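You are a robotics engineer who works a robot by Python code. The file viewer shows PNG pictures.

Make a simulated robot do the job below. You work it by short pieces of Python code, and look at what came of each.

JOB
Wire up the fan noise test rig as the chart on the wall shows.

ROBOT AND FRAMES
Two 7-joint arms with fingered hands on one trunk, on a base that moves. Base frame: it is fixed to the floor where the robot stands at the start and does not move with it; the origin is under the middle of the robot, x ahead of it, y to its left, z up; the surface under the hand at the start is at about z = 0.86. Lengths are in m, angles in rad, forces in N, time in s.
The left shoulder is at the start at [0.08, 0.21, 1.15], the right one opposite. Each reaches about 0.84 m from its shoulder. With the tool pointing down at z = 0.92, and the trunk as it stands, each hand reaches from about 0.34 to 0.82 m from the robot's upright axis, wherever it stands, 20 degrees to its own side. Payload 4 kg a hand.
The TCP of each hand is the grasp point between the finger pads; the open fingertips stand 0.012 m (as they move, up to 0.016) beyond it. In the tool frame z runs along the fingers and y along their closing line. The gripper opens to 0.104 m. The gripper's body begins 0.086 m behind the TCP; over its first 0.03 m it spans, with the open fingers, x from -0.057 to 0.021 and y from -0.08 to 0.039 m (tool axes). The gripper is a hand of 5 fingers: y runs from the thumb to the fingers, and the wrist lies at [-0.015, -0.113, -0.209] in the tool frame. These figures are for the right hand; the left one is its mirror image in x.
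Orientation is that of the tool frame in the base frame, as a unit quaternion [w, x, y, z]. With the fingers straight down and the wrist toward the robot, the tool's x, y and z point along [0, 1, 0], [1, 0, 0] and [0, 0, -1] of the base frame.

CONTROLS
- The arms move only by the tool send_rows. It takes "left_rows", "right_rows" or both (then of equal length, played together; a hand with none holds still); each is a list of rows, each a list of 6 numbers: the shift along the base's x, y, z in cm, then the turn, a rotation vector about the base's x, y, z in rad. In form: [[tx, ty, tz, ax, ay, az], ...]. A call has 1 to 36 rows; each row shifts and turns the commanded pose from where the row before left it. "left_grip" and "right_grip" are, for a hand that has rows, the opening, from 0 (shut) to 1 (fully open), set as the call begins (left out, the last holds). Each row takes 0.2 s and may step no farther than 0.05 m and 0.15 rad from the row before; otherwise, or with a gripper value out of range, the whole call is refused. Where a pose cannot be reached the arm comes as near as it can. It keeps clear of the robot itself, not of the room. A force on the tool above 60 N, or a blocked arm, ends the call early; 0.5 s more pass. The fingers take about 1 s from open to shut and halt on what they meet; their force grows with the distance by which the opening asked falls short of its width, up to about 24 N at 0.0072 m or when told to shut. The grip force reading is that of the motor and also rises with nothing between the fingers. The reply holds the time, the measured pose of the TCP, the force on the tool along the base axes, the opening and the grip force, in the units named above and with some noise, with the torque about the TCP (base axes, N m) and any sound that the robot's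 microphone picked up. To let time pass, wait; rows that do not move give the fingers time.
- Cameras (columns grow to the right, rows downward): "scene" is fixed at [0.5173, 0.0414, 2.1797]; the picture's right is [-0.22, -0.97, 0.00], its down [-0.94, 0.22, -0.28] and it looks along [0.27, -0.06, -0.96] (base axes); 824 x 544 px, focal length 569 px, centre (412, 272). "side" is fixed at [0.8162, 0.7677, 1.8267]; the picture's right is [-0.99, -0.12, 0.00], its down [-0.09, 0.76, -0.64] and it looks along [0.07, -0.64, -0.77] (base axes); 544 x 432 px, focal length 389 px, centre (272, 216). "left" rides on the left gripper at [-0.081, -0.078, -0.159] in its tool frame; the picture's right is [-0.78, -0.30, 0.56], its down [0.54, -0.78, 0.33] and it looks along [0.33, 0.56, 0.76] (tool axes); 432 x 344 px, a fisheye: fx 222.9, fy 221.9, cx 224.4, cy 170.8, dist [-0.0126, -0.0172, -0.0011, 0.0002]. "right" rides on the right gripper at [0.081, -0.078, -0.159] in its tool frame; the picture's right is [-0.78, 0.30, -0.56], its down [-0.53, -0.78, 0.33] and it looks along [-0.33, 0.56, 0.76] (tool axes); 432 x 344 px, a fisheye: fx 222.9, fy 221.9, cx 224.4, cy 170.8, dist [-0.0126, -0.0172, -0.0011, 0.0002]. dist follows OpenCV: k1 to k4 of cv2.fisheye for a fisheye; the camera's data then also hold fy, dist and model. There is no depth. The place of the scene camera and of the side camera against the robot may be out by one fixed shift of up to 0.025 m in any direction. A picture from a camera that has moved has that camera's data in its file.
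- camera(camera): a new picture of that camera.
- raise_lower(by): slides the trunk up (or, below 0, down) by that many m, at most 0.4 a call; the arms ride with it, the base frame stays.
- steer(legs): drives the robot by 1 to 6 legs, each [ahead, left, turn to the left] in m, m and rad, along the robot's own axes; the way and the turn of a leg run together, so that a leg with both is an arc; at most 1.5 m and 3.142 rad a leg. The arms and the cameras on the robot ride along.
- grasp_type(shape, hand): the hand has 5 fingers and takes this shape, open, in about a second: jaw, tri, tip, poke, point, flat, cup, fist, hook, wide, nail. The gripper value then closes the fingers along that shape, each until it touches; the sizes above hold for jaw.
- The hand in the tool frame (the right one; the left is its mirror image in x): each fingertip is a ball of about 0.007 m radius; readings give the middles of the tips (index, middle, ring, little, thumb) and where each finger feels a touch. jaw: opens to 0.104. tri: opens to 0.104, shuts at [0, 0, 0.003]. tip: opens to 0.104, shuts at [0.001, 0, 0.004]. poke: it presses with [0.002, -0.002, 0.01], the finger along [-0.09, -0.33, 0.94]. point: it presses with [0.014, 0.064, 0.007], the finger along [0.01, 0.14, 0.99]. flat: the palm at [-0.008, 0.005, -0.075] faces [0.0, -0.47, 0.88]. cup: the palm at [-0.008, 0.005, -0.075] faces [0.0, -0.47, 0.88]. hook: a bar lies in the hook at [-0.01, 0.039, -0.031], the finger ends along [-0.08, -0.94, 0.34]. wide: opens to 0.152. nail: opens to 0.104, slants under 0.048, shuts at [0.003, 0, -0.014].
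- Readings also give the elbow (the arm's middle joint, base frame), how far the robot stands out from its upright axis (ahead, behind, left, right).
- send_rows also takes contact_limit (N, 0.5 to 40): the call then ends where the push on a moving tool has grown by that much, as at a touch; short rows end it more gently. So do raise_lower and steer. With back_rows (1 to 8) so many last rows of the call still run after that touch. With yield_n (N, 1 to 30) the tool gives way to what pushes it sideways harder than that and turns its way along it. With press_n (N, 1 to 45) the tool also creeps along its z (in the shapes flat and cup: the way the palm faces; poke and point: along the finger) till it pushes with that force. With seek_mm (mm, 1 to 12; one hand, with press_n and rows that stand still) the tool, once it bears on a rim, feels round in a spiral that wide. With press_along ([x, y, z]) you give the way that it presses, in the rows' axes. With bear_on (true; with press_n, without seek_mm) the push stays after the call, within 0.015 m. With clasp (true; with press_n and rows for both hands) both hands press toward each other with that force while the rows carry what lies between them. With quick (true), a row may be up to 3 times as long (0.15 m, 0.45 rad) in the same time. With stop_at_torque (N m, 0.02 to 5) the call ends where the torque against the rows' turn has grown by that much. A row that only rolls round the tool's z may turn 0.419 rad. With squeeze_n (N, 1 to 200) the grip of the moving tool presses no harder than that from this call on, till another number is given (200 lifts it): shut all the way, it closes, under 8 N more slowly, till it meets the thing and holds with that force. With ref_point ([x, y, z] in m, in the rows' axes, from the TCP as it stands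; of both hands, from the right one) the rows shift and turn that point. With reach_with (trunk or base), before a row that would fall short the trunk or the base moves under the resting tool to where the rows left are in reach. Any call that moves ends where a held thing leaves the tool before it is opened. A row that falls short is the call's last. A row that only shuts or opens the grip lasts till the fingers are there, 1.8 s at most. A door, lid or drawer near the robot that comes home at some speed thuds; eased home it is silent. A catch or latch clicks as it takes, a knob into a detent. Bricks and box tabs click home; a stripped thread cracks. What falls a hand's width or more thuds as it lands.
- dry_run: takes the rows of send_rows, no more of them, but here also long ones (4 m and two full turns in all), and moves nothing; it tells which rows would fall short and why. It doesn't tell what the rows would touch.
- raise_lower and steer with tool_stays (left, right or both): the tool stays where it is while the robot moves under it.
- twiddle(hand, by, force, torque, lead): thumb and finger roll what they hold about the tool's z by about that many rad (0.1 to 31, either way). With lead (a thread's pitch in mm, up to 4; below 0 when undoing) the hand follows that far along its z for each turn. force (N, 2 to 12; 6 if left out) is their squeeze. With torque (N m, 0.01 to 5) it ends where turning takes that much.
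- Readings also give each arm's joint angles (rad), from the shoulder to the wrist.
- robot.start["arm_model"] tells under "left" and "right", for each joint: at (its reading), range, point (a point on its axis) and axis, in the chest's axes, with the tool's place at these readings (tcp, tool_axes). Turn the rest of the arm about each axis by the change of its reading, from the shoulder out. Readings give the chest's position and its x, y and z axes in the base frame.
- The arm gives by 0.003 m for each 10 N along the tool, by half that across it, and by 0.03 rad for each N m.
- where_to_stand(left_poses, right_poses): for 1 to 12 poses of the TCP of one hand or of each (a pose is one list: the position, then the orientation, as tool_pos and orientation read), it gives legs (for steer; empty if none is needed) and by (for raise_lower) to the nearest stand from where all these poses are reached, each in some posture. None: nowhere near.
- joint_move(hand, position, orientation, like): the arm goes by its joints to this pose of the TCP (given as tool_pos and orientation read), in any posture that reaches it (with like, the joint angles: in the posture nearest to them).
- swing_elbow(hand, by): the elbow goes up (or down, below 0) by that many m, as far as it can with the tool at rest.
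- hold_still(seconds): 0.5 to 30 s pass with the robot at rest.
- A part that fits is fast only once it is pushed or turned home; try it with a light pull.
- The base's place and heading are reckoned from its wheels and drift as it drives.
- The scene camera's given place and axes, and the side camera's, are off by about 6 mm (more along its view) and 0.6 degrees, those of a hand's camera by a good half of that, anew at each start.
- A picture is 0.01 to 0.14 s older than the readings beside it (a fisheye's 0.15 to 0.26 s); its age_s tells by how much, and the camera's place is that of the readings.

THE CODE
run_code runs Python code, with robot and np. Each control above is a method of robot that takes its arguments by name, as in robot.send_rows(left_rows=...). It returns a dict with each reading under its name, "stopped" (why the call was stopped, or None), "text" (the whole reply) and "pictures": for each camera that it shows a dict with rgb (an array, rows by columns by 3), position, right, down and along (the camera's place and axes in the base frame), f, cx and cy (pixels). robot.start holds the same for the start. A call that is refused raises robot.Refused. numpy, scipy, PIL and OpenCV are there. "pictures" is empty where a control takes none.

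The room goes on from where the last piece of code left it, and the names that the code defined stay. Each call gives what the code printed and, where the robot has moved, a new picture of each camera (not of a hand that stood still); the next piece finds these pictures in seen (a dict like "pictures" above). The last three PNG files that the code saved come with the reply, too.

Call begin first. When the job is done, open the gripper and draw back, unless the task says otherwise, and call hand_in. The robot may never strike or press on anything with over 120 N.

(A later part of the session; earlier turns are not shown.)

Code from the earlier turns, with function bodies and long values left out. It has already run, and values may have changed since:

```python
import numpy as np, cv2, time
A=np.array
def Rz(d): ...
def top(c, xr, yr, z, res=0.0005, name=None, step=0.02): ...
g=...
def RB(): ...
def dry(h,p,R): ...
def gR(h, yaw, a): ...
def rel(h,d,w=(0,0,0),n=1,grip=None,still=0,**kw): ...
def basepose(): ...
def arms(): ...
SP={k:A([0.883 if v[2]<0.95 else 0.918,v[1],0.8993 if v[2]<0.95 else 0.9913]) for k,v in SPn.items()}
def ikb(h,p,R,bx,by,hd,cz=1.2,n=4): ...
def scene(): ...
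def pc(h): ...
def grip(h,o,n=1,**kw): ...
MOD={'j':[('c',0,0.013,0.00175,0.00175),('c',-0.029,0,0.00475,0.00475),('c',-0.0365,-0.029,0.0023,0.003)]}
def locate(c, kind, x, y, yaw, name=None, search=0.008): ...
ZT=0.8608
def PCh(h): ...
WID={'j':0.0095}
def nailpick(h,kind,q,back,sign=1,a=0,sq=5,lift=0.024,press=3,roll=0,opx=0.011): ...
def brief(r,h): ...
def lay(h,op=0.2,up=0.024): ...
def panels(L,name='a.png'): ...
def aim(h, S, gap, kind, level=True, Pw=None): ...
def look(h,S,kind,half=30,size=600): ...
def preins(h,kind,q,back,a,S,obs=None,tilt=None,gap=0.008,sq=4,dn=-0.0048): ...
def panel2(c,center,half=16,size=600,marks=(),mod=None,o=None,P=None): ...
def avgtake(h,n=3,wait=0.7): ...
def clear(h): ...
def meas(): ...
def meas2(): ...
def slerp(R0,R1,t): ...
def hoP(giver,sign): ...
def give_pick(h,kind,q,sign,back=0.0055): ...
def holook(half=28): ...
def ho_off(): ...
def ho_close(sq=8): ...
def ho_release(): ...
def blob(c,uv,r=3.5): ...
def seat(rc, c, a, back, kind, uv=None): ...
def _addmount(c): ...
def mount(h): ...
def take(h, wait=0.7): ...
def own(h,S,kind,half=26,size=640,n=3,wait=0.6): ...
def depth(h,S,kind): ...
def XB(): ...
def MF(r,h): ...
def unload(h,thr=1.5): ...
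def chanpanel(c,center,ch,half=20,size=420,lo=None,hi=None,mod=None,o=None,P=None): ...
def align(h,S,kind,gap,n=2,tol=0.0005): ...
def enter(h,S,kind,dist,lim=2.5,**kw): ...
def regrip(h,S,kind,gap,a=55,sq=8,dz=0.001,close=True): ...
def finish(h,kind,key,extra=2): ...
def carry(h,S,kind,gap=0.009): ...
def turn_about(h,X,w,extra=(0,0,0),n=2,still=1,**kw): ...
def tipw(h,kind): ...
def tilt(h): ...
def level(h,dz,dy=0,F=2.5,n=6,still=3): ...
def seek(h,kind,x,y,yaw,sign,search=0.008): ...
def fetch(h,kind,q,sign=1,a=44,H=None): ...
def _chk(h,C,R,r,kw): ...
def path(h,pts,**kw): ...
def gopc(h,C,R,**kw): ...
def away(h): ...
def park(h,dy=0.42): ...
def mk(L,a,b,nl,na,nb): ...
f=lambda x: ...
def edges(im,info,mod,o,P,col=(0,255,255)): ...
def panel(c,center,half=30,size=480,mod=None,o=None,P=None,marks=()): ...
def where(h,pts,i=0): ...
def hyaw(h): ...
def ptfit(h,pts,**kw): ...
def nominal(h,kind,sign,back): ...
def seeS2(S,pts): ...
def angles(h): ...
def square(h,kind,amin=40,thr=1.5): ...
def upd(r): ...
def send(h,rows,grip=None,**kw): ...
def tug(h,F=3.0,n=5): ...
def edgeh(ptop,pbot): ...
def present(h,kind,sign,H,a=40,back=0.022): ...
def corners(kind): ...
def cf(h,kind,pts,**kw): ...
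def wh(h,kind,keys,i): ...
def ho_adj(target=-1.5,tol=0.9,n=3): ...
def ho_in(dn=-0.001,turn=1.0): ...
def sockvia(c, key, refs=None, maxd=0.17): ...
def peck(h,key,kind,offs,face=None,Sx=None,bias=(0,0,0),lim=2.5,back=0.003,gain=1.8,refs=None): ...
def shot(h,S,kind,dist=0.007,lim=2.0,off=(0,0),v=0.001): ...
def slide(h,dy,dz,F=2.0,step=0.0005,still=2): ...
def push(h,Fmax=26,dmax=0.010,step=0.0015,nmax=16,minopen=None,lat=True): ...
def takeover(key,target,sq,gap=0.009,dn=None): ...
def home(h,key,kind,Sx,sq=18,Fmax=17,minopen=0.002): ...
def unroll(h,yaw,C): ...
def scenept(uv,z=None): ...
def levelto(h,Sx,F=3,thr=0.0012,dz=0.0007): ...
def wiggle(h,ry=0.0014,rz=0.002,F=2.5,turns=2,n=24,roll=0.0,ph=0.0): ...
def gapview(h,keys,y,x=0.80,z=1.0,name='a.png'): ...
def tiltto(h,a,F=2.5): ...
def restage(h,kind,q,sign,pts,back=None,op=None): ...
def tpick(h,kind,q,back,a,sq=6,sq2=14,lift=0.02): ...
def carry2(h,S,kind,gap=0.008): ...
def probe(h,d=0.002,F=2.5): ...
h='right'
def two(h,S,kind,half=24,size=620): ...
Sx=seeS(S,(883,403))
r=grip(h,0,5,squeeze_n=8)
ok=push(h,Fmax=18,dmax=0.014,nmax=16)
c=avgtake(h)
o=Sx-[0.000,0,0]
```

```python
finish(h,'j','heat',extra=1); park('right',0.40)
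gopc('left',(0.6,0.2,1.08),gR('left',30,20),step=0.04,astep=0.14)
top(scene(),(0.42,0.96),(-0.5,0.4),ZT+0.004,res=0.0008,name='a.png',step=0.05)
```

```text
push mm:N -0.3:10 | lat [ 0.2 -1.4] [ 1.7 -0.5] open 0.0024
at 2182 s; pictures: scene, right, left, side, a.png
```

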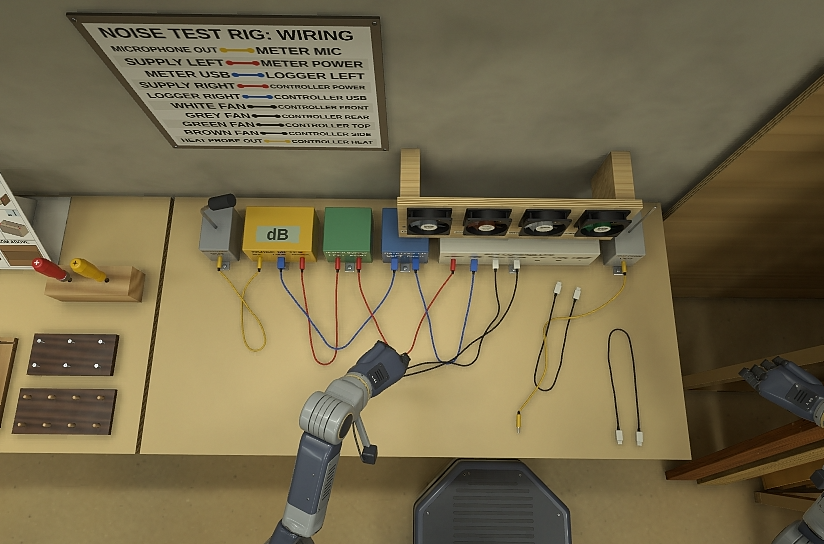

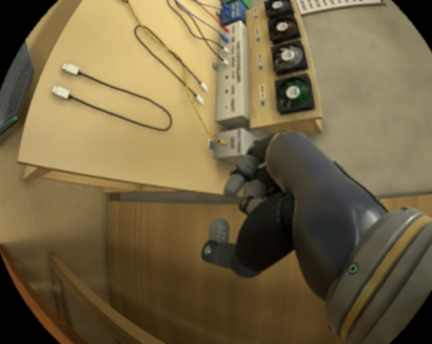

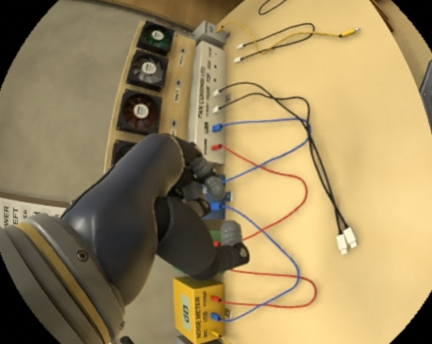

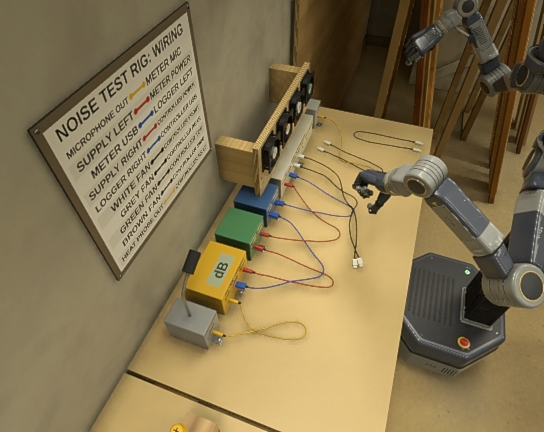

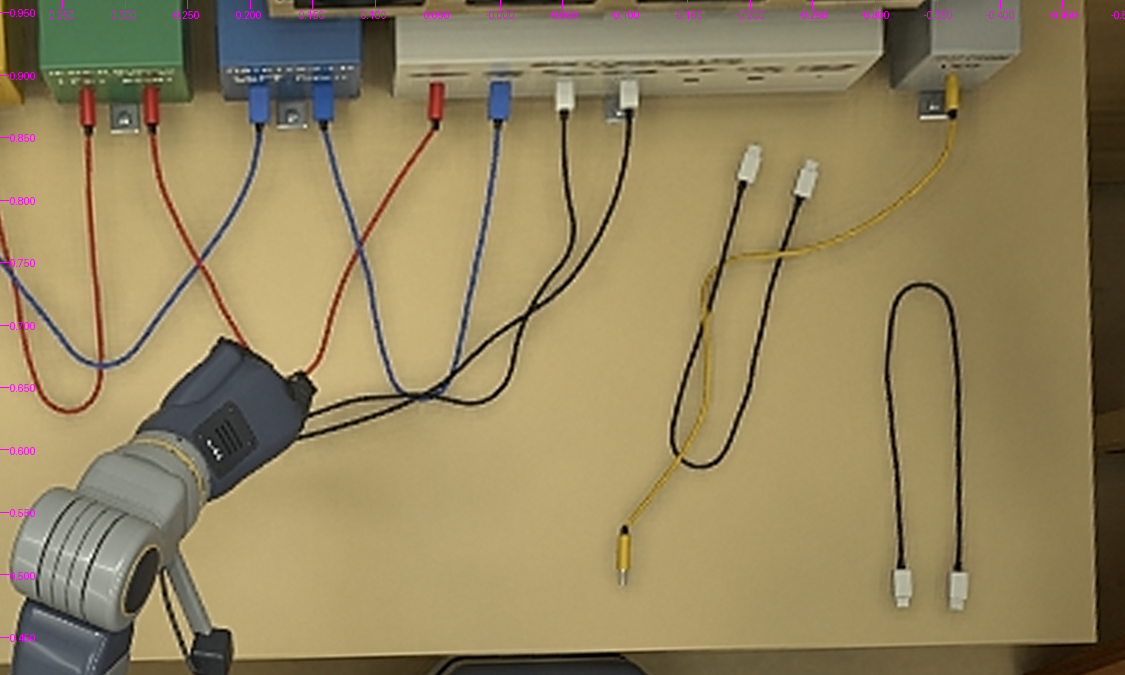

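```python
def ikc(h,C,yw,a,by=None):
    b=basepose(); R=gR(h,yw,a); return ikb(h,A(C)-R@PCh(h),R,b[0],b[1] if by is None else by,0)
for C,yw,a in [((0.82,-0.2,0.868),-15,30),((0.72,-0.28,0.95),10,30),((0.6,-0.26,0.97),60,30),((0.5,-0.2,0.868),110,30),((0.5,-0.2,0.868),90,30),((0.5,-0.2,0.868),125,25)]:
    print(C,yw,a,ikc('left',C,yw,a))
gopc('left',(0.76,-0.19,0.95),gR('left',-5,25),step=0.035,astep=0.14); c=avgtake('left'); g.c=c
q=locate(c,'f',0.835,-0.205,-15,'b.png',search=0.012); print(q)
top(c,(0.55,0.88),(-0.36,-0.05),ZT+0.003,res=0.0004,name='a.png')
```

```text
(0.82, -0.2, 0.868) -15 30 (0.55, array([-0.37,  1.03,  0.34,  0.58,  0.46, -1.21, -1.96]), array([ 0.47, -0.02,  1.03]))
(0.72, -0.28, 0.95) 10 30 (0.74, array([-0.76,  0.8 ,  0.25,  1.28,  0.04, -1.27, -1.07]), array([ 0.39, -0.06,  0.97]))
(0.6, -0.26, 0.97) 60 30 (0.38, array([-1.19,  0.72,  0.24,  1.49, -0.82, -1.62, -0.03]), array([ 0.31, -0.09,  0.96]))
(0.5, -0.2, 0.868) 110 30 (0.21, array([ 1.34, -0.94, -1.87,  1.29,  1.45,  1.61, -2.37]), array([ 0.17, -0.15,  1.02]))
(0.5, -0.2, 0.868) 90 30 (0.27, array([ 1.15, -0.88, -1.77,  1.49,  1.53,  1.37, -2.66]), array([ 0.13, -0.12,  1.  ]))
(0.5, -0.2, 0.868) 125 25 (0.23, array([-1.64,  1.58,  2.15,  1.23,  0.51,  1.2 , -1.82]), array([ 0.21, -0.22,  1.21]))
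plug front [ 0.8279 -0.21  ] yaw -18.9 cost 386
[  0.8279  -0.21   -18.9496]
at 2187 s; pictures: scene, left, side, b.png, a.png
```

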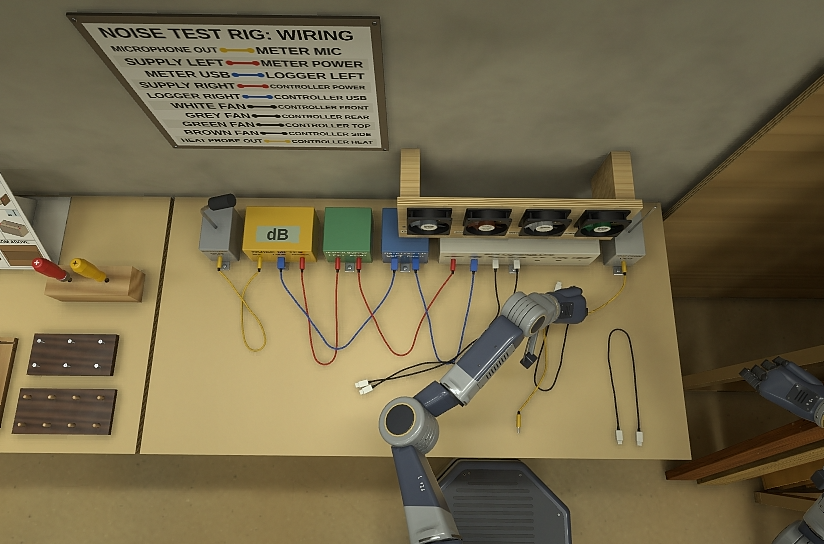

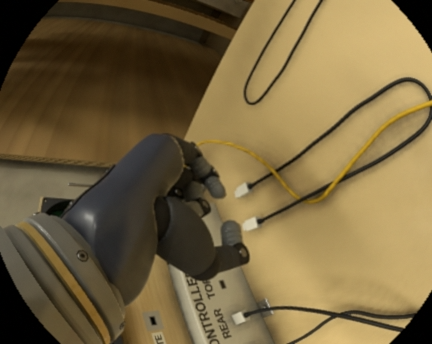

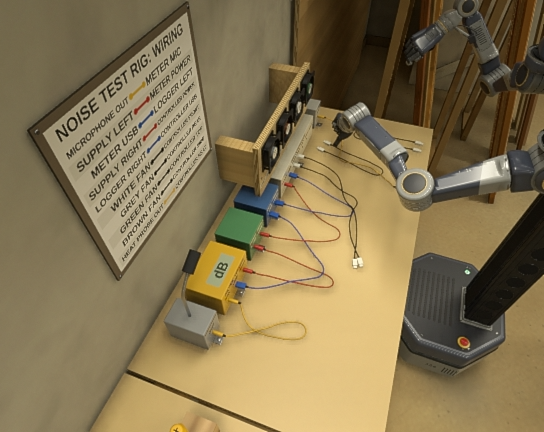

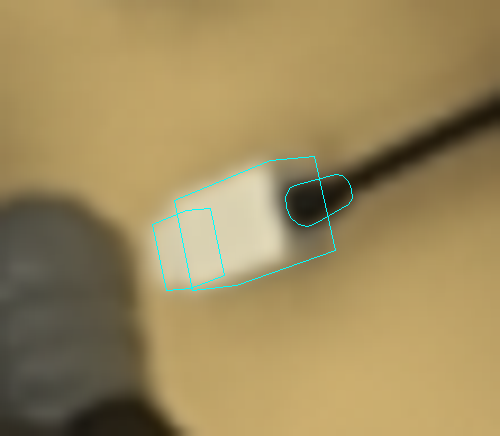

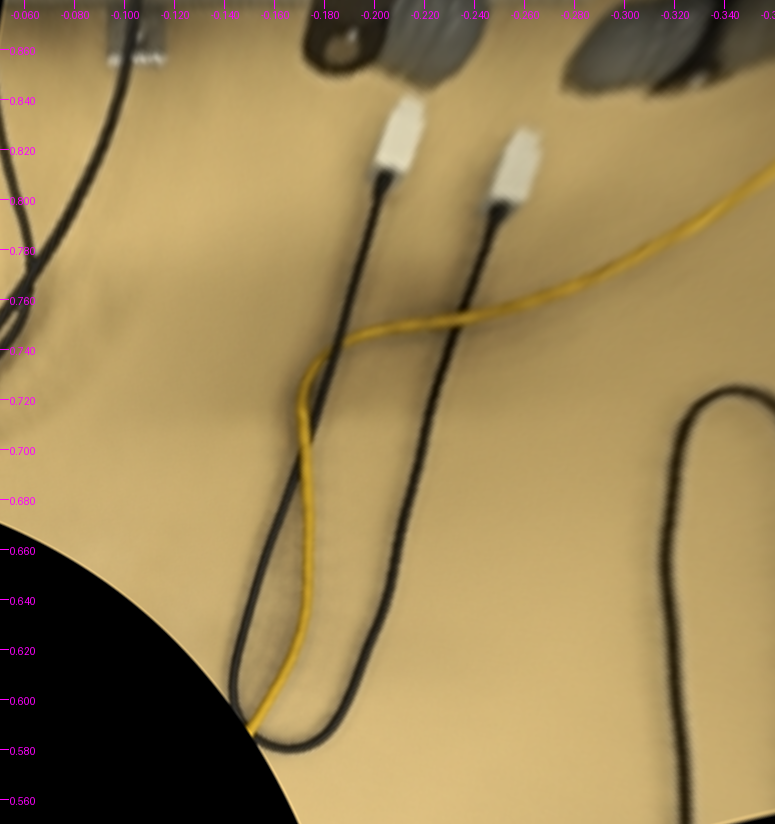

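```python
h='left'
p=Rz(q[2])@A([1.,0,0]); C=A([q[0],q[1],ZT+0.0075])-0.012*p
gopc(h,C+[0,0,0.05],gR(h,q[2],25),grip=(WID['f']+0.010)/0.104,step=0.025)
nailpick(h,'f',q,0.012,sign=-1,a=25,lift=0.02,opx=0.010); grip(h,0,2,squeeze_n=10)
path(h,[((0.795,-0.245,0.915),gR(h,-20,25)),((0.74,-0.30,0.945),gR(h,-15,25)),((0.68,-0.315,0.98),gR(h,10,22))],step=0.015); brief(g.st,h)
top(scene(),(0.42,0.96),(-0.5,0.1),ZT+0.004,res=0.0007,name='a.png',step=0.05)
```

```text
gopc err 13.2 mm 1.8 deg
left t=2192.5 p [ 0.8214 -0.2062  0.873 ] F [ 0.7  0.4 -0.3] M [-0.04  0.01  0.02] open 0.0228 gf 0.1 stop: None
fine: far off [ 0.0029 -0.0023 -0.014 ] [ 0.0019  0.0248 -0.0195]
  tipz 0.8782 0.8787 open 0.0228 gf 0.0 F [-0.1  0.4  0.6] touch -
  tipz 0.8745 0.8772 open 0.0002 gf 4.9 F [-0.  -0.2  2.3] touch -
  tipz 0.8921 0.8947 open 0.0002 gf 5.3 F [ 0.   0.2 -0.1] touch -
Traceback (most recent call last):
  File "code230", line 4, in <module>
    nailpick(h,'f',q,0.012,sign=-1,a=25,lift=0.02,opx=0.010); grip(h,0,2,squeeze_n=10)
    ~~~~~~~~^^^^^^^^^^^^^^^^^^^^^^^^^^^^^^^^^^^^^^^^^^^^^^^^
Abort: empty
at 2199 s; pictures: scene, left, side
```

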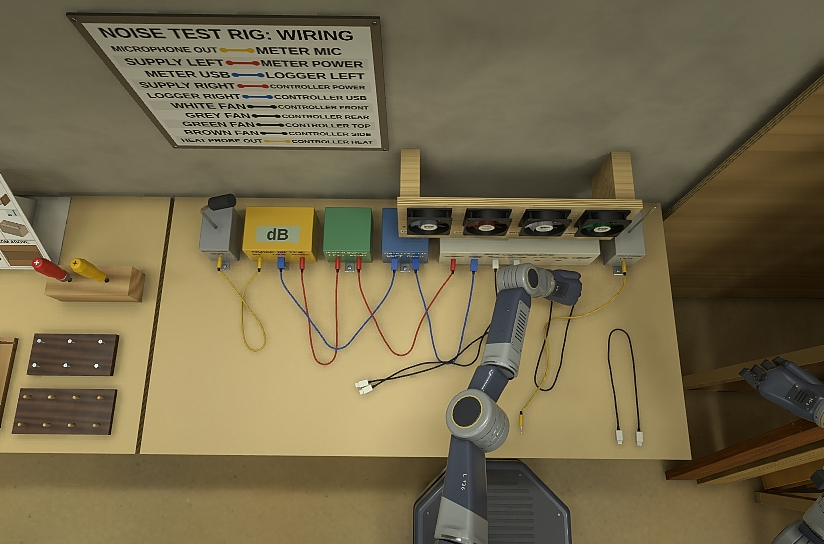

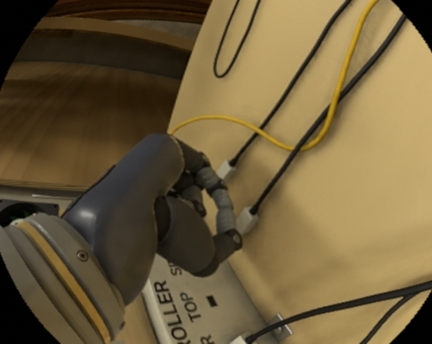

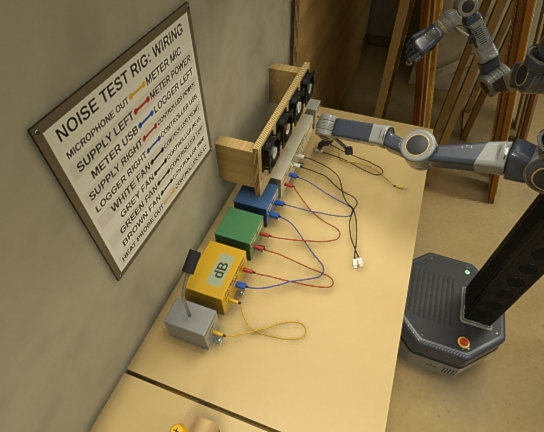

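```python
arms(); rel(h,[-0.03,0,0.03],n=2,grip=0.22); arms()
for yw,a in ((-19,25),(-19,35),(-19,44),(-10,35)):
    R=gR(h,yw,a); C=A([0.8166,-0.206,0.868])
    for by,cz in ((-0.125,1.2),(-0.125,1.12),(-0.2,1.15),(-0.25,1.15)):
        print(yw,a,by,cz,ikb(h,C-R@PCh(h),R,0.161,by,0,cz=cz))
```

```text
left tcp [ 0.822 -0.204  0.881] elbow [0.522 0.022 1.126] q [-0.272, 1.318, -0.92, 0.005, 1.698, -1.068, -2.058]
right tcp [ 0.588 -0.531  1.089] elbow [ 0.295 -0.582  1.048] q [1.311, 1.042, -0.675, 1.717, 1.389, -1.759, -1.094]
chest [ 0.1408 -0.1272  1.2155] base [ 0.1607 -0.1255  0.1474]
left tcp [ 0.792 -0.205  0.912] elbow [0.518 0.078 1.105] q [-0.08, 1.232, -1.0, 0.476, 1.595, -1.114, -1.756]
right tcp [ 0.588 -0.531  1.089] elbow [ 0.295 -0.582  1.048] q [1.311, 1.04, -0.675, 1.716, 1.389, -1.759, -1.094]
chest [ 0.1405 -0.1275  1.2155] base [ 0.1607 -0.1255  0.1474]
-19 25 -0.125 1.2 (0.33, array([-0.34,  1.15,  0.36,  0.36,  0.41, -1.24, -2.  ]), array([ 0.5 , -0.02,  1.06]))
-19 25 -0.125 1.12 (0.5, array([-0.37,  1.21,  0.36,  0.54,  0.38, -1.42, -1.87]), array([ 0.5 , -0.03,  0.99]))
-19 25 -0.2 1.15 (0.57, array([-0.44,  1.53,  2.  ,  0.64, -1.1 , -1.35, -2.42]), array([ 0.51, -0.14,  1.14]))
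-19 25 -0.25 1.15 (0.64, array([ 0.15,  1.12, -0.64,  0.68,  1.28, -1.37, -1.85]), array([0.51, 0.  , 1.  ]))
-19 35 -0.125 1.2 (0.6, array([-0.37,  0.98,  0.31,  0.64,  0.54, -1.2 , -2.07]), array([ 0.47, -0.01,  1.01]))
-19 35 -0.125 1.12 (0.75, array([ 0.12,  1.35, -1.41,  0.78,  1.91, -0.85, -1.71]), array([0.54, 0.13, 1.05]))
-19 35 -0.2 1.15 (0.56, array([-0.27,  0.96,  0.32,  0.85,  0.54, -1.45, -2.06]), array([ 0.47, -0.07,  0.96]))
-19 35 -0.25 1.15 (0.76, array([ 0.24,  1.  , -0.68,  0.88,  1.29, -1.25, -1.9 ]), array([0.48, 0.02, 0.97]))
-19 44 -0.125 1.2 (0.75, array([-0.37,  0.85,  0.25,  0.79,  0.67, -1.11, -2.16]), array([ 0.44, -0.  ,  0.99]))
-19 44 -0.125 1.12 (0.87, array([ 0.2 ,  1.3 , -1.44,  0.94,  1.86, -0.67, -1.75]), array([0.53, 0.15, 1.04]))
-19 44 -0.2 1.15 (0.64, array([-0.26,  0.84,  0.29,  0.98,  0.65, -1.36, -2.15]), array([ 0.45, -0.06,  0.93]))
-19 44 -0.25 1.15 (0.89, array([ 0.32,  0.92, -0.75,  1.01,  1.35, -1.12, -1.99]), array([0.46, 0.04, 0.96]))
-10 35 -0.125 1.2 (0.74, array([-0.42,  0.9 ,  0.3 ,  0.77,  0.47, -1.12, -1.89]), array([ 0.45, -0.02,  1.  ]))
-10 35 -0.125 1.12 (0.71, array([-0.44,  0.99,  0.31,  0.9 ,  0.41, -1.3 , -1.76]), array([ 0.46, -0.03,  0.94]))
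-10 35 -0.2 1.15 (0.85, array([ 0.34,  1.32, -1.55,  0.98,  1.88, -0.7 , -1.59]), array([0.51, 0.12, 1.07]))
-10 35 -0.25 1.15 (0.86, array([ 0.28,  0.95, -0.73,  1.01,  1.2 , -1.15, -1.69]), array([0.47, 0.03, 0.96]))
at 2200 s; pictures: scene, left, side
```

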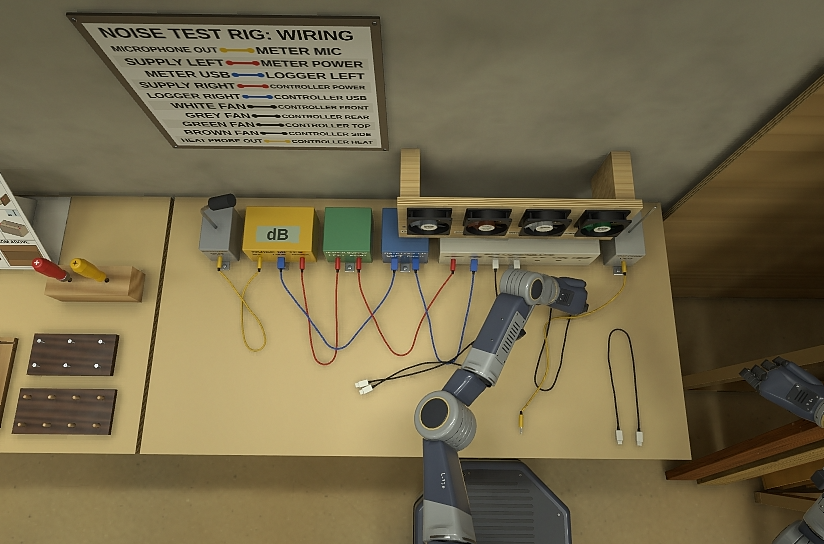

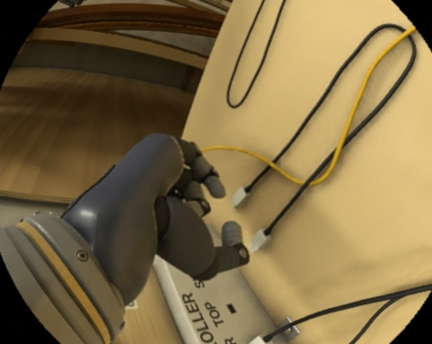

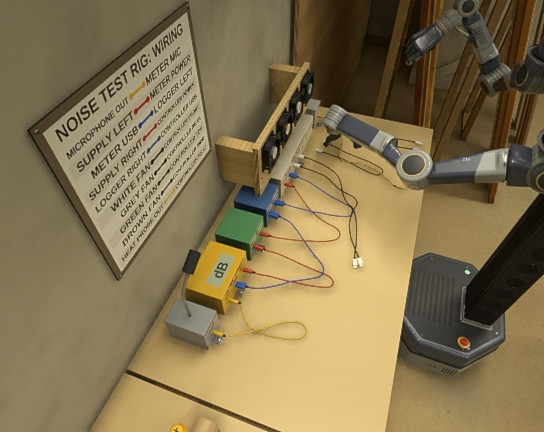

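```python
gopc('left',(0.785,-0.19,0.945),gR('left',-5,22),step=0.02); c=avgtake('left'); g.c=c
q=locate(c,'f',0.828,-0.21,-18,'b.png',search=0.008); print(q)
p=Rz(q[2])@A([1.,0,0]); C=A([q[0],q[1],ZT+0.0075])-0.013*p
gopc(h,C+[0,0,0.05],gR(h,q[2],40),grip=(WID['f']+0.010)/0.104,step=0.025)
nailpick(h,'f',q,0.013,sign=-1,a=40,lift=0.02,opx=0.010); grip(h,0,2,squeeze_n=10)
path(h,[((0.795,-0.245,0.915),gR(h,-20,40)),((0.74,-0.30,0.945),gR(h,-15,35)),((0.68,-0.315,0.98),gR(h,10,28))],step=0.015); brief(g.st,h)
top(scene(),(0.42,0.96),(-0.5,0.1),ZT+0.004,res=0.0007,name='a.png',step=0.05)
```

```text
plug front [ 0.835  -0.1993] yaw -9.1 cost 156
[ 0.835  -0.1993 -9.0926]
  tipz 0.8679 0.8689 open 0.0230 gf 0.0 F [ 0.1 -0.2  4.2] touch i[-5.5 13.9 -7.1] t[ -7.6 -13.8  -7.7]
  tipz 0.8674 0.8683 open 0.0102 gf 5.6 F [-1.3 -0.5  4.1] touch i[ -3.1   6.  -10.2] t[ -3.4  -8.4 -11.5]
  tipz 0.8848 0.8862 open 0.0097 gf 3.4 F [-0.6 -0.4 -0.4] touch i[ -2.9   5.6 -12.9] t[ -3.   -7.9 -15. ]
  tipz 0.9789 0.9807 open 0.0094 gf 4.6 F [-0.5 -0.4  0.3] touch i[ -3.1   5.8 -13.6] t[ -3.3  -7.9 -15.2]
at 2219 s; pictures: scene, left, side, b.png, a.png
```

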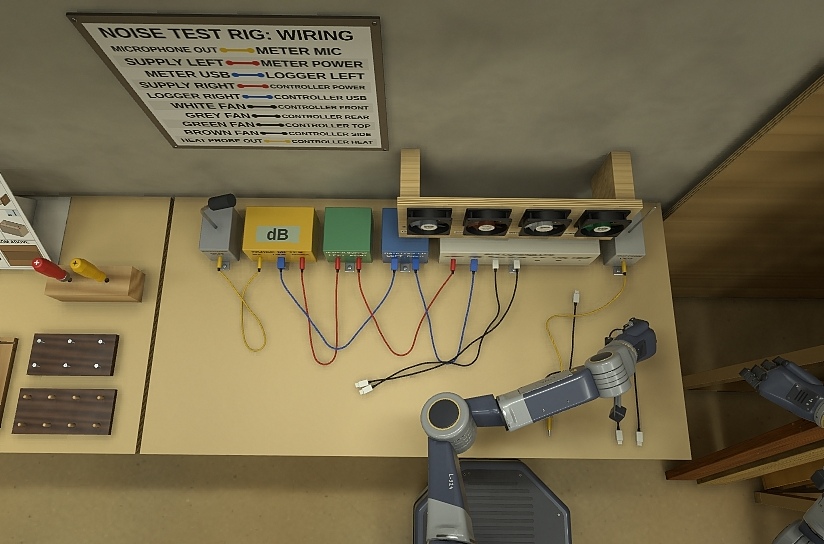

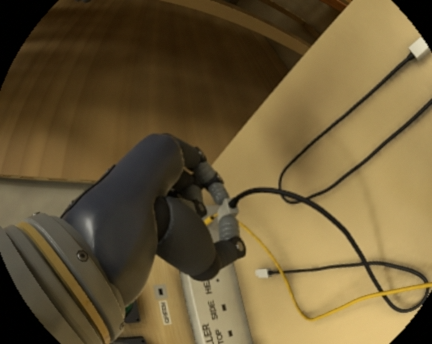

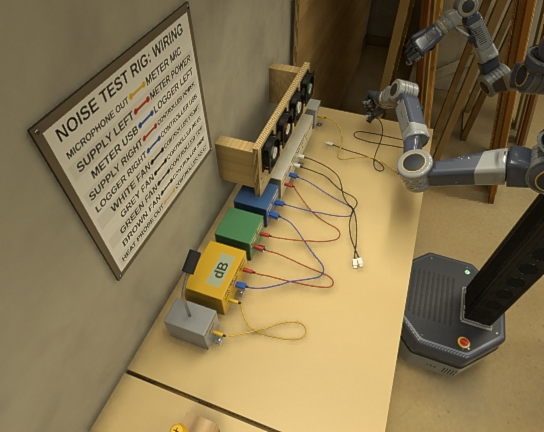

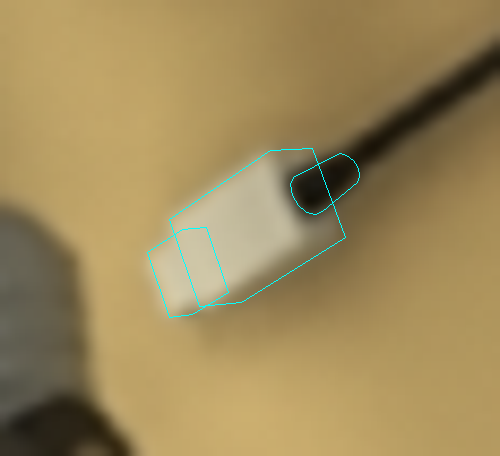

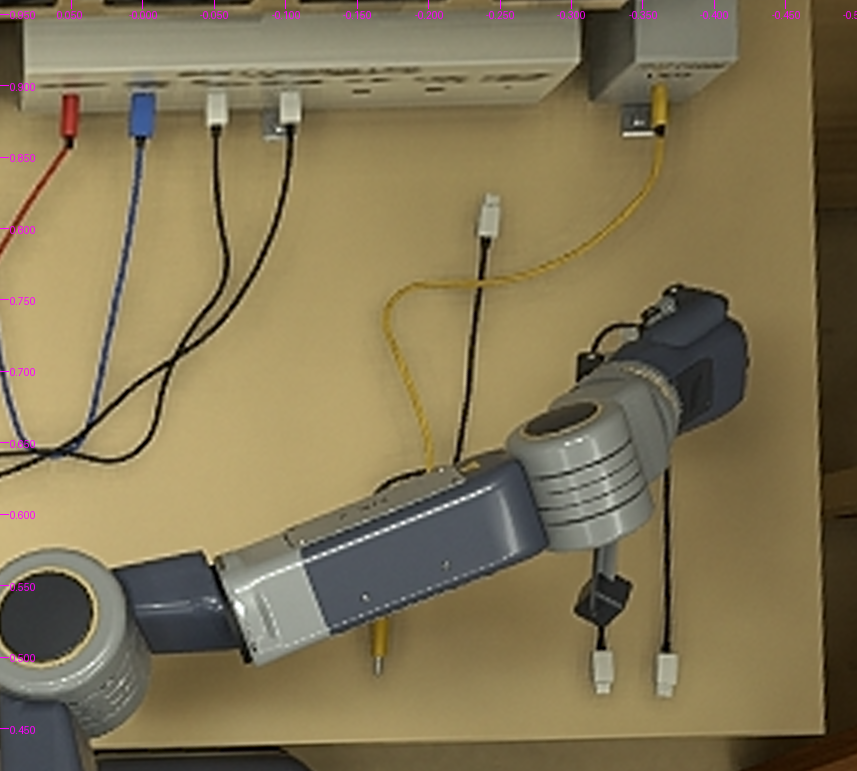

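```python
for C,yw,a in [((0.60,-0.30,1.0),55,15),((0.53,-0.27,0.96),90,10),((0.51,-0.245,0.868),125,5),((0.51,-0.245,0.868),110,10),((0.51,-0.245,0.868),90,15),((0.51,-0.245,0.868),140,0)]:
    R=gR(h,yw,a); print(C,yw,a,ikc('left',C,yw,a)); print(dry(h,A(C)-R@PCh(h),R))
```

```text
(0.6, -0.3, 1.0) 55 15 (0.38, array([-1.19,  0.85,  0.35,  1.49, -0.62, -1.62, -0.08]), array([ 0.32, -0.12,  0.99]))
every row is in reach
left fingertips at the last pose, as now bent (base frame): [[0.507, -0.447, 0.997], [0.5, -0.435, 1.042], [0.509, -0.425, 1.053], [0.515, -0.418, 1.061], [0.492, -0.428, 0.999]]
(0.53, -0.27, 0.96) 90 10 (0.25, array([-1.51,  0.77,  0.55,  1.54, -1.03, -1.76,  0.53]), array([ 0.25, -0.12,  0.97]))
every row is in reach
left fingertips at the last pose, as now bent (base frame): [[0.451, -0.395, 0.957], [0.439, -0.386, 1.002], [0.441, -0.371, 1.011], [0.443, -0.361, 1.019], [0.427, -0.388, 0.959]]
(0.51, -0.245, 0.868) 125 5 (0.26, array([ 1.34, -0.89, -1.97,  1.36, -1.45, -1.58,  1.19]), array([ 0.18, -0.14,  1.  ]))
every row is in reach
left fingertips at the last pose, as now bent (base frame): [[0.439, -0.359, 0.865], [0.423, -0.355, 0.909], [0.416, -0.341, 0.917], [0.411, -0.332, 0.924], [0.415, -0.367, 0.867]]
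(0.51, -0.245, 0.868) 110 10 (0.29, array([ 1.3 , -0.86, -1.97,  1.41, -1.41, -1.51,  0.91]), array([ 0.17, -0.13,  1.  ]))
every row is in reach
left fingertips at the last pose, as now bent (base frame): [[0.439, -0.362, 0.865], [0.425, -0.357, 0.91], [0.422, -0.343, 0.919], [0.42, -0.333, 0.927], [0.414, -0.363, 0.867]]
(0.51, -0.245, 0.868) 90 15 (0.29, array([ 1.19, -0.86, -1.84,  1.51,  1.75,  1.32, -2.6 ]), array([ 0.15, -0.12,  1.  ]))
every row is in reach
left fingertips at the last pose, as now bent (base frame): [[0.438, -0.365, 0.865], [0.426, -0.36, 0.91], [0.427, -0.346, 0.921], [0.429, -0.337, 0.929], [0.414, -0.359, 0.867]]
(0.51, -0.245, 0.868) 140 0 (0.23, array([ 1.37, -0.93, -1.97,  1.29,  1.66,  1.65, -1.67]), array([ 0.18, -0.15,  1.01]))
every row is in reach
left fingertips at the last pose, as now bent (base frame): [[0.437, -0.356, 0.865], [0.419, -0.353, 0.908], [0.408, -0.341, 0.915], [0.401, -0.333, 0.921], [0.416, -0.37, 0.867]]
at 2224 s; pictures: scene, side
```

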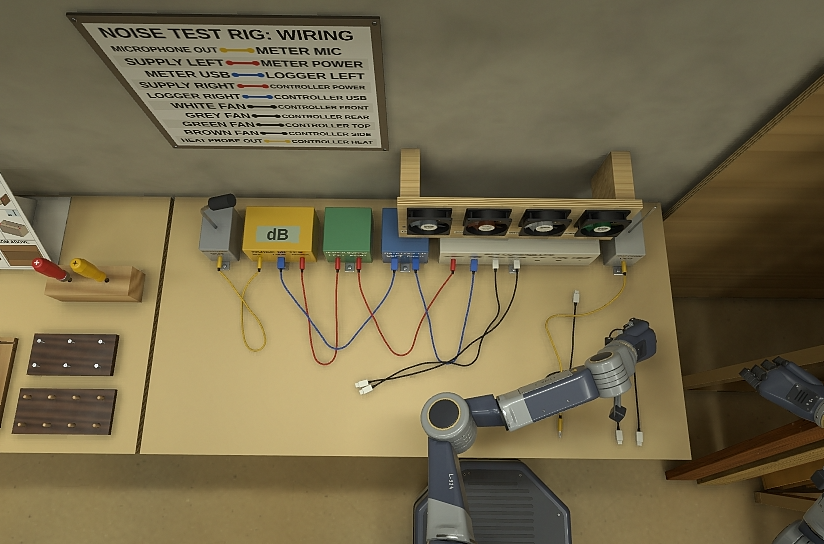

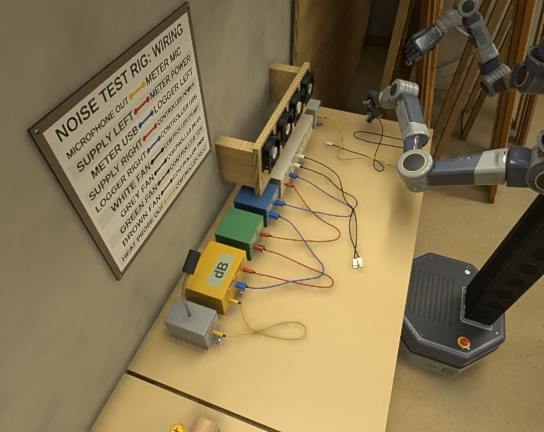

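```python
path(h,[((0.61,-0.31,1.0),gR(h,50,18)),((0.54,-0.29,0.97),gR(h,95,10)),((0.505,-0.262,0.91),gR(h,130,8))],step=0.014,astep=0.08); brief(g.st,h)
top(scene(),(0.42,0.96),(-0.5,0.1),ZT+0.004,res=0.0007,name='a.png',step=0.05)
```

```text
tipz 0.9085 0.9088 open 0.0093 gf 4.0 F [-0.5 -0.3 -0.4] touch i[ -1.7   6.2 -12.2] t[ -3.8  -8.5 -15.2]
at 2230 s; pictures: scene, left, side, a.png
```

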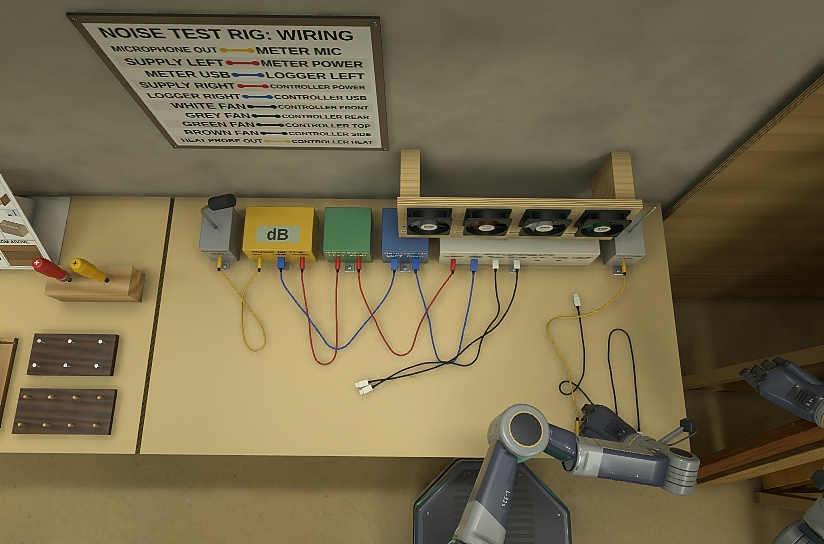

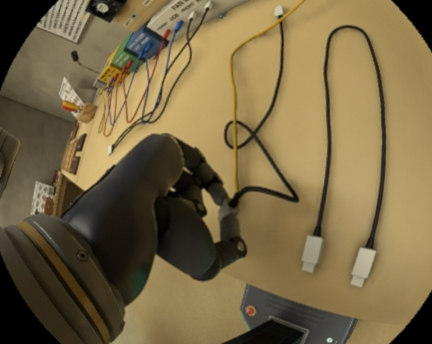

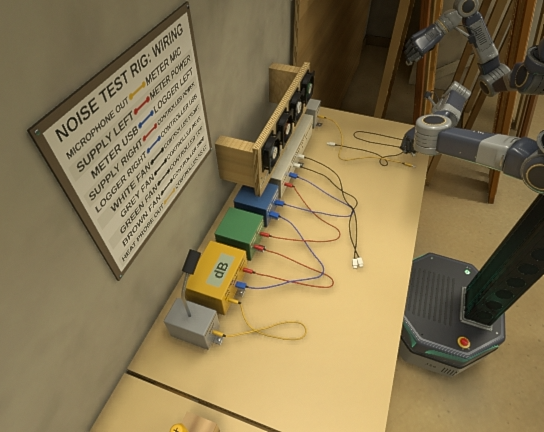

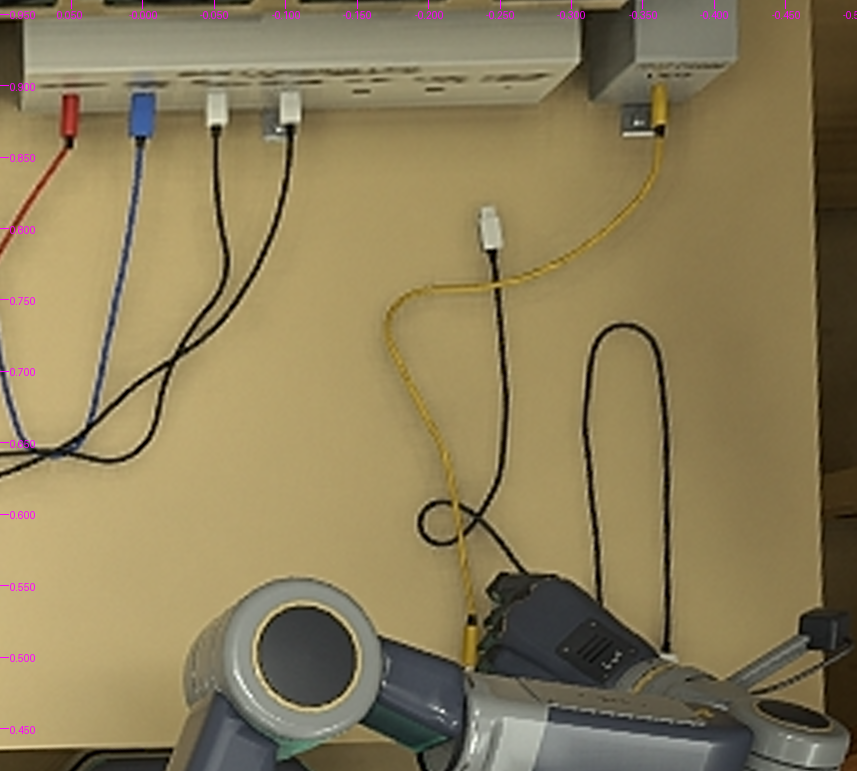

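```python
path(h,[((0.54,-0.285,0.925),gR(h,125,10)),((0.565,-0.287,0.895),gR(h,120,12))],step=0.012,astep=0.08); brief(g.st,h)
lay(h,op=(WID['f']+0.011)/0.104)
path(h,[((0.57,-0.27,0.95),gR(h,100,5)),((0.6,-0.22,0.97),gR(h,40,0))],step=0.03,astep=0.14)
q=seek('left','j',0.495,-0.232,180,1,search=0.02); print(q)
top(g.c,(0.44,0.72),(-0.42,-0.1),ZT+0.003,res=0.0004,name='a.png')
```

```text
tipz 0.8960 0.8962 open 0.0093 gf 4.6 F [-0.7  0.3 -0.6] touch i[ -2.3   6.6 -12.7] t[ -2.7  -8.1 -15.2]
lay at [ 0.5658 -0.2877  0.872 ] True
plug front [ 0.4862 -0.2338] yaw 174.8 cost 207
[  0.4862  -0.2338 174.8293]
at 2244 s; pictures: scene, left, side, b.png, a.png
```

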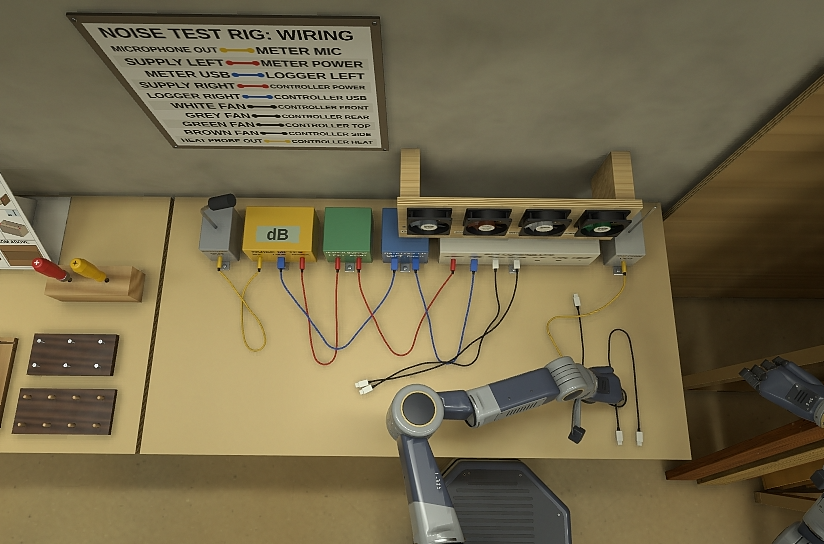

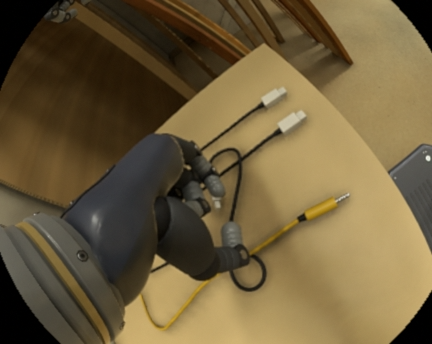

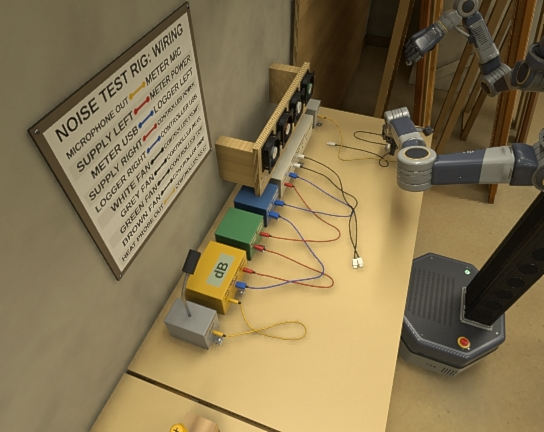

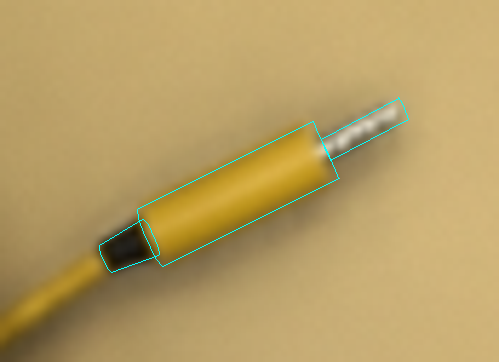

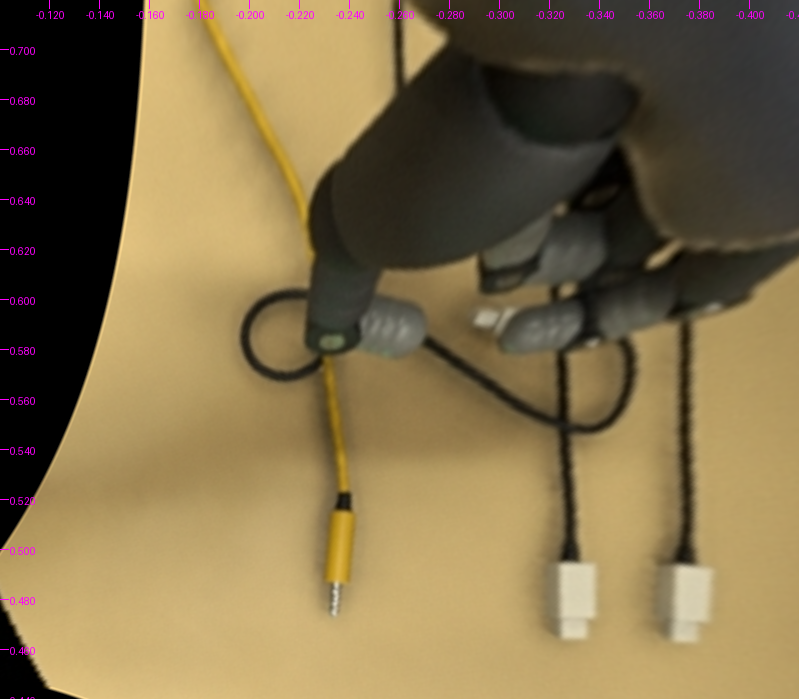

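```python
path('left',[((0.58,-0.1,1.0),gR('left',20,5))],step=0.04); park('left',0.40)
h='right'
gopc(h,(0.70,-0.30,1.0),gR(h,0,30),step=0.04,astep=0.14)
gopc(h,(0.785,-0.27,0.945),gR(h,3,20),step=0.03); c=avgtake(h); g.c=c
q=locate(c,'f',0.803,-0.246,5,'b.png',search=0.012); print(q)
top(c,(0.6,0.88),(-0.36,-0.1),ZT+0.003,res=0.0004,name='a.png')
```

```text
plug front [ 0.8005 -0.2522] yaw 7.5 cost 174
[ 0.8005 -0.2522  7.4534]
at 2254 s; pictures: scene, right, left, side, b.png, a.png
```

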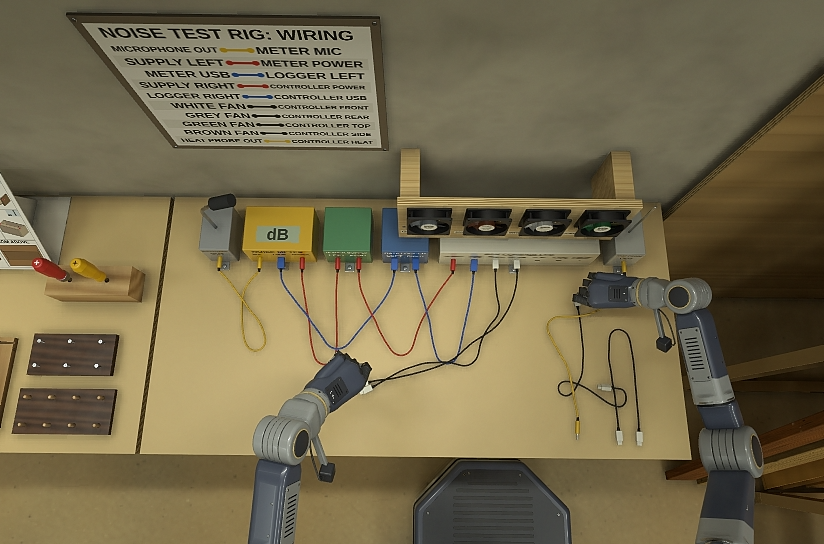

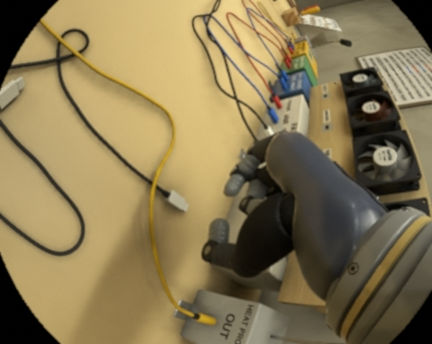

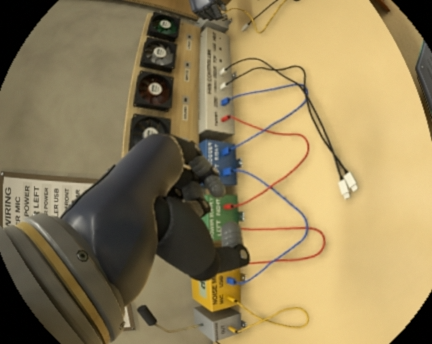

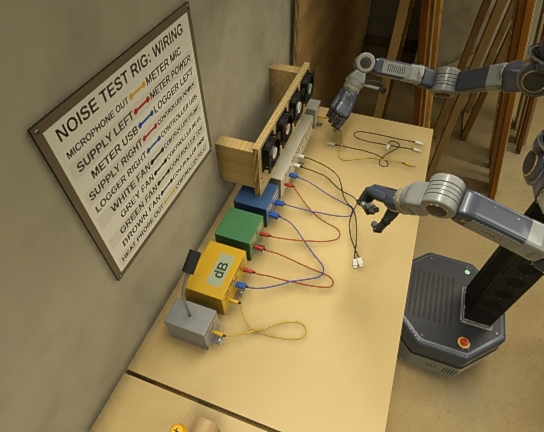

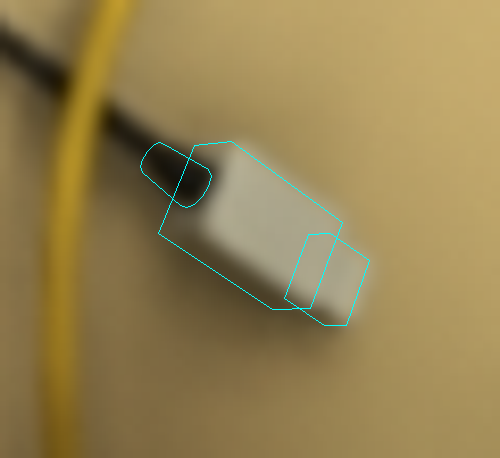

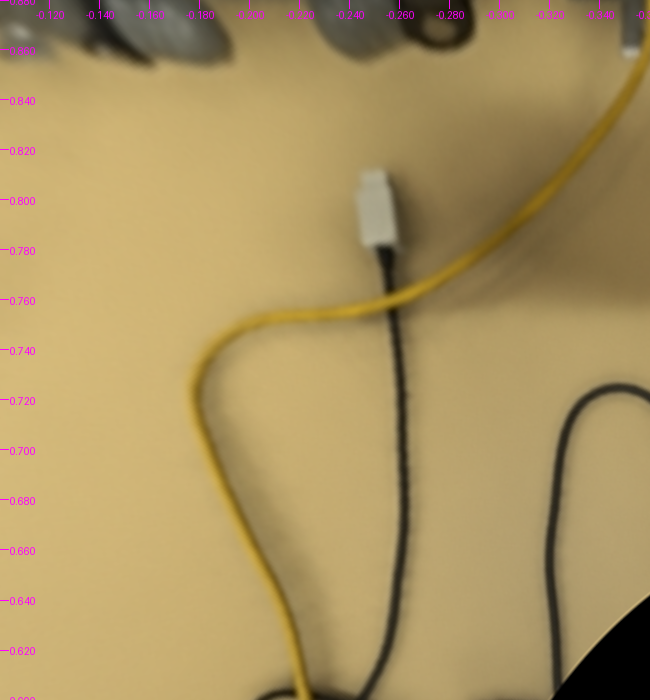

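```python
tpick('right','f',q,0.0172,44)
S=SP['cTOP']; Ct,Rt=aim(h,S,0.008,'f')
gopc(h,(0.805,-0.20,0.90),Rt,step=0.012)
co=carry2(h,S,'f'); Sx=sockvia(co,'cTOP'); print(((Sx-S)*1e3).round(1)); wh(h,'f',['blob','r+t','r-t','r+b','r-b'],0)
```

```text
low elbow [ 0.4018 -0.4519  0.9889]
  tipz 0.8680 0.8685 open 0.0246 gf 0.1 F [ 0.1 -0.2  2.6] touch i[ 5.7 15.1 -6.5] t[  8.5 -15.   -7.6]
  tipz 0.8684 0.8690 open 0.0093 gf 6.7 F [0.4 0.3 2.5] touch i[  3.8   6.8 -10. ] t[  1.   -7.8 -11.8]
axis from pinch [16.2 -2.  -5. ]
  tipz 0.8872 0.8882 open 0.0082 gf 2.1 F [ 0.1 -0.2 -0.2] touch i[  4.3   5.9 -13. ] t[  2.1  -7.9 -14.4]
  tipz 0.8877 0.8879 open 0.0085 gf 6.3 F [ 0.4 -0.3 -0.6] touch i[  1.6   5.4 -11.2] t[  2.5  -8.3 -13.3]
tip-socket mm [-6.9 -0.1 -1. ]
  tipz 0.9023 0.9025 open 0.0085 gf 6.7 F [ 1.  -0.6 -0.1] touch i[  2.2   5.2 -12.2] t[  2.2  -7.  -12.6]
[0.  0.9 0.8]
0 {'blob': (286, 213), 'r+t': (379, 151), 'r-t': (317, 324), 'r+b': (265, 129), 'r-b': (200, 299)}
at 2272 s; pictures: scene, right, side, a.png
```

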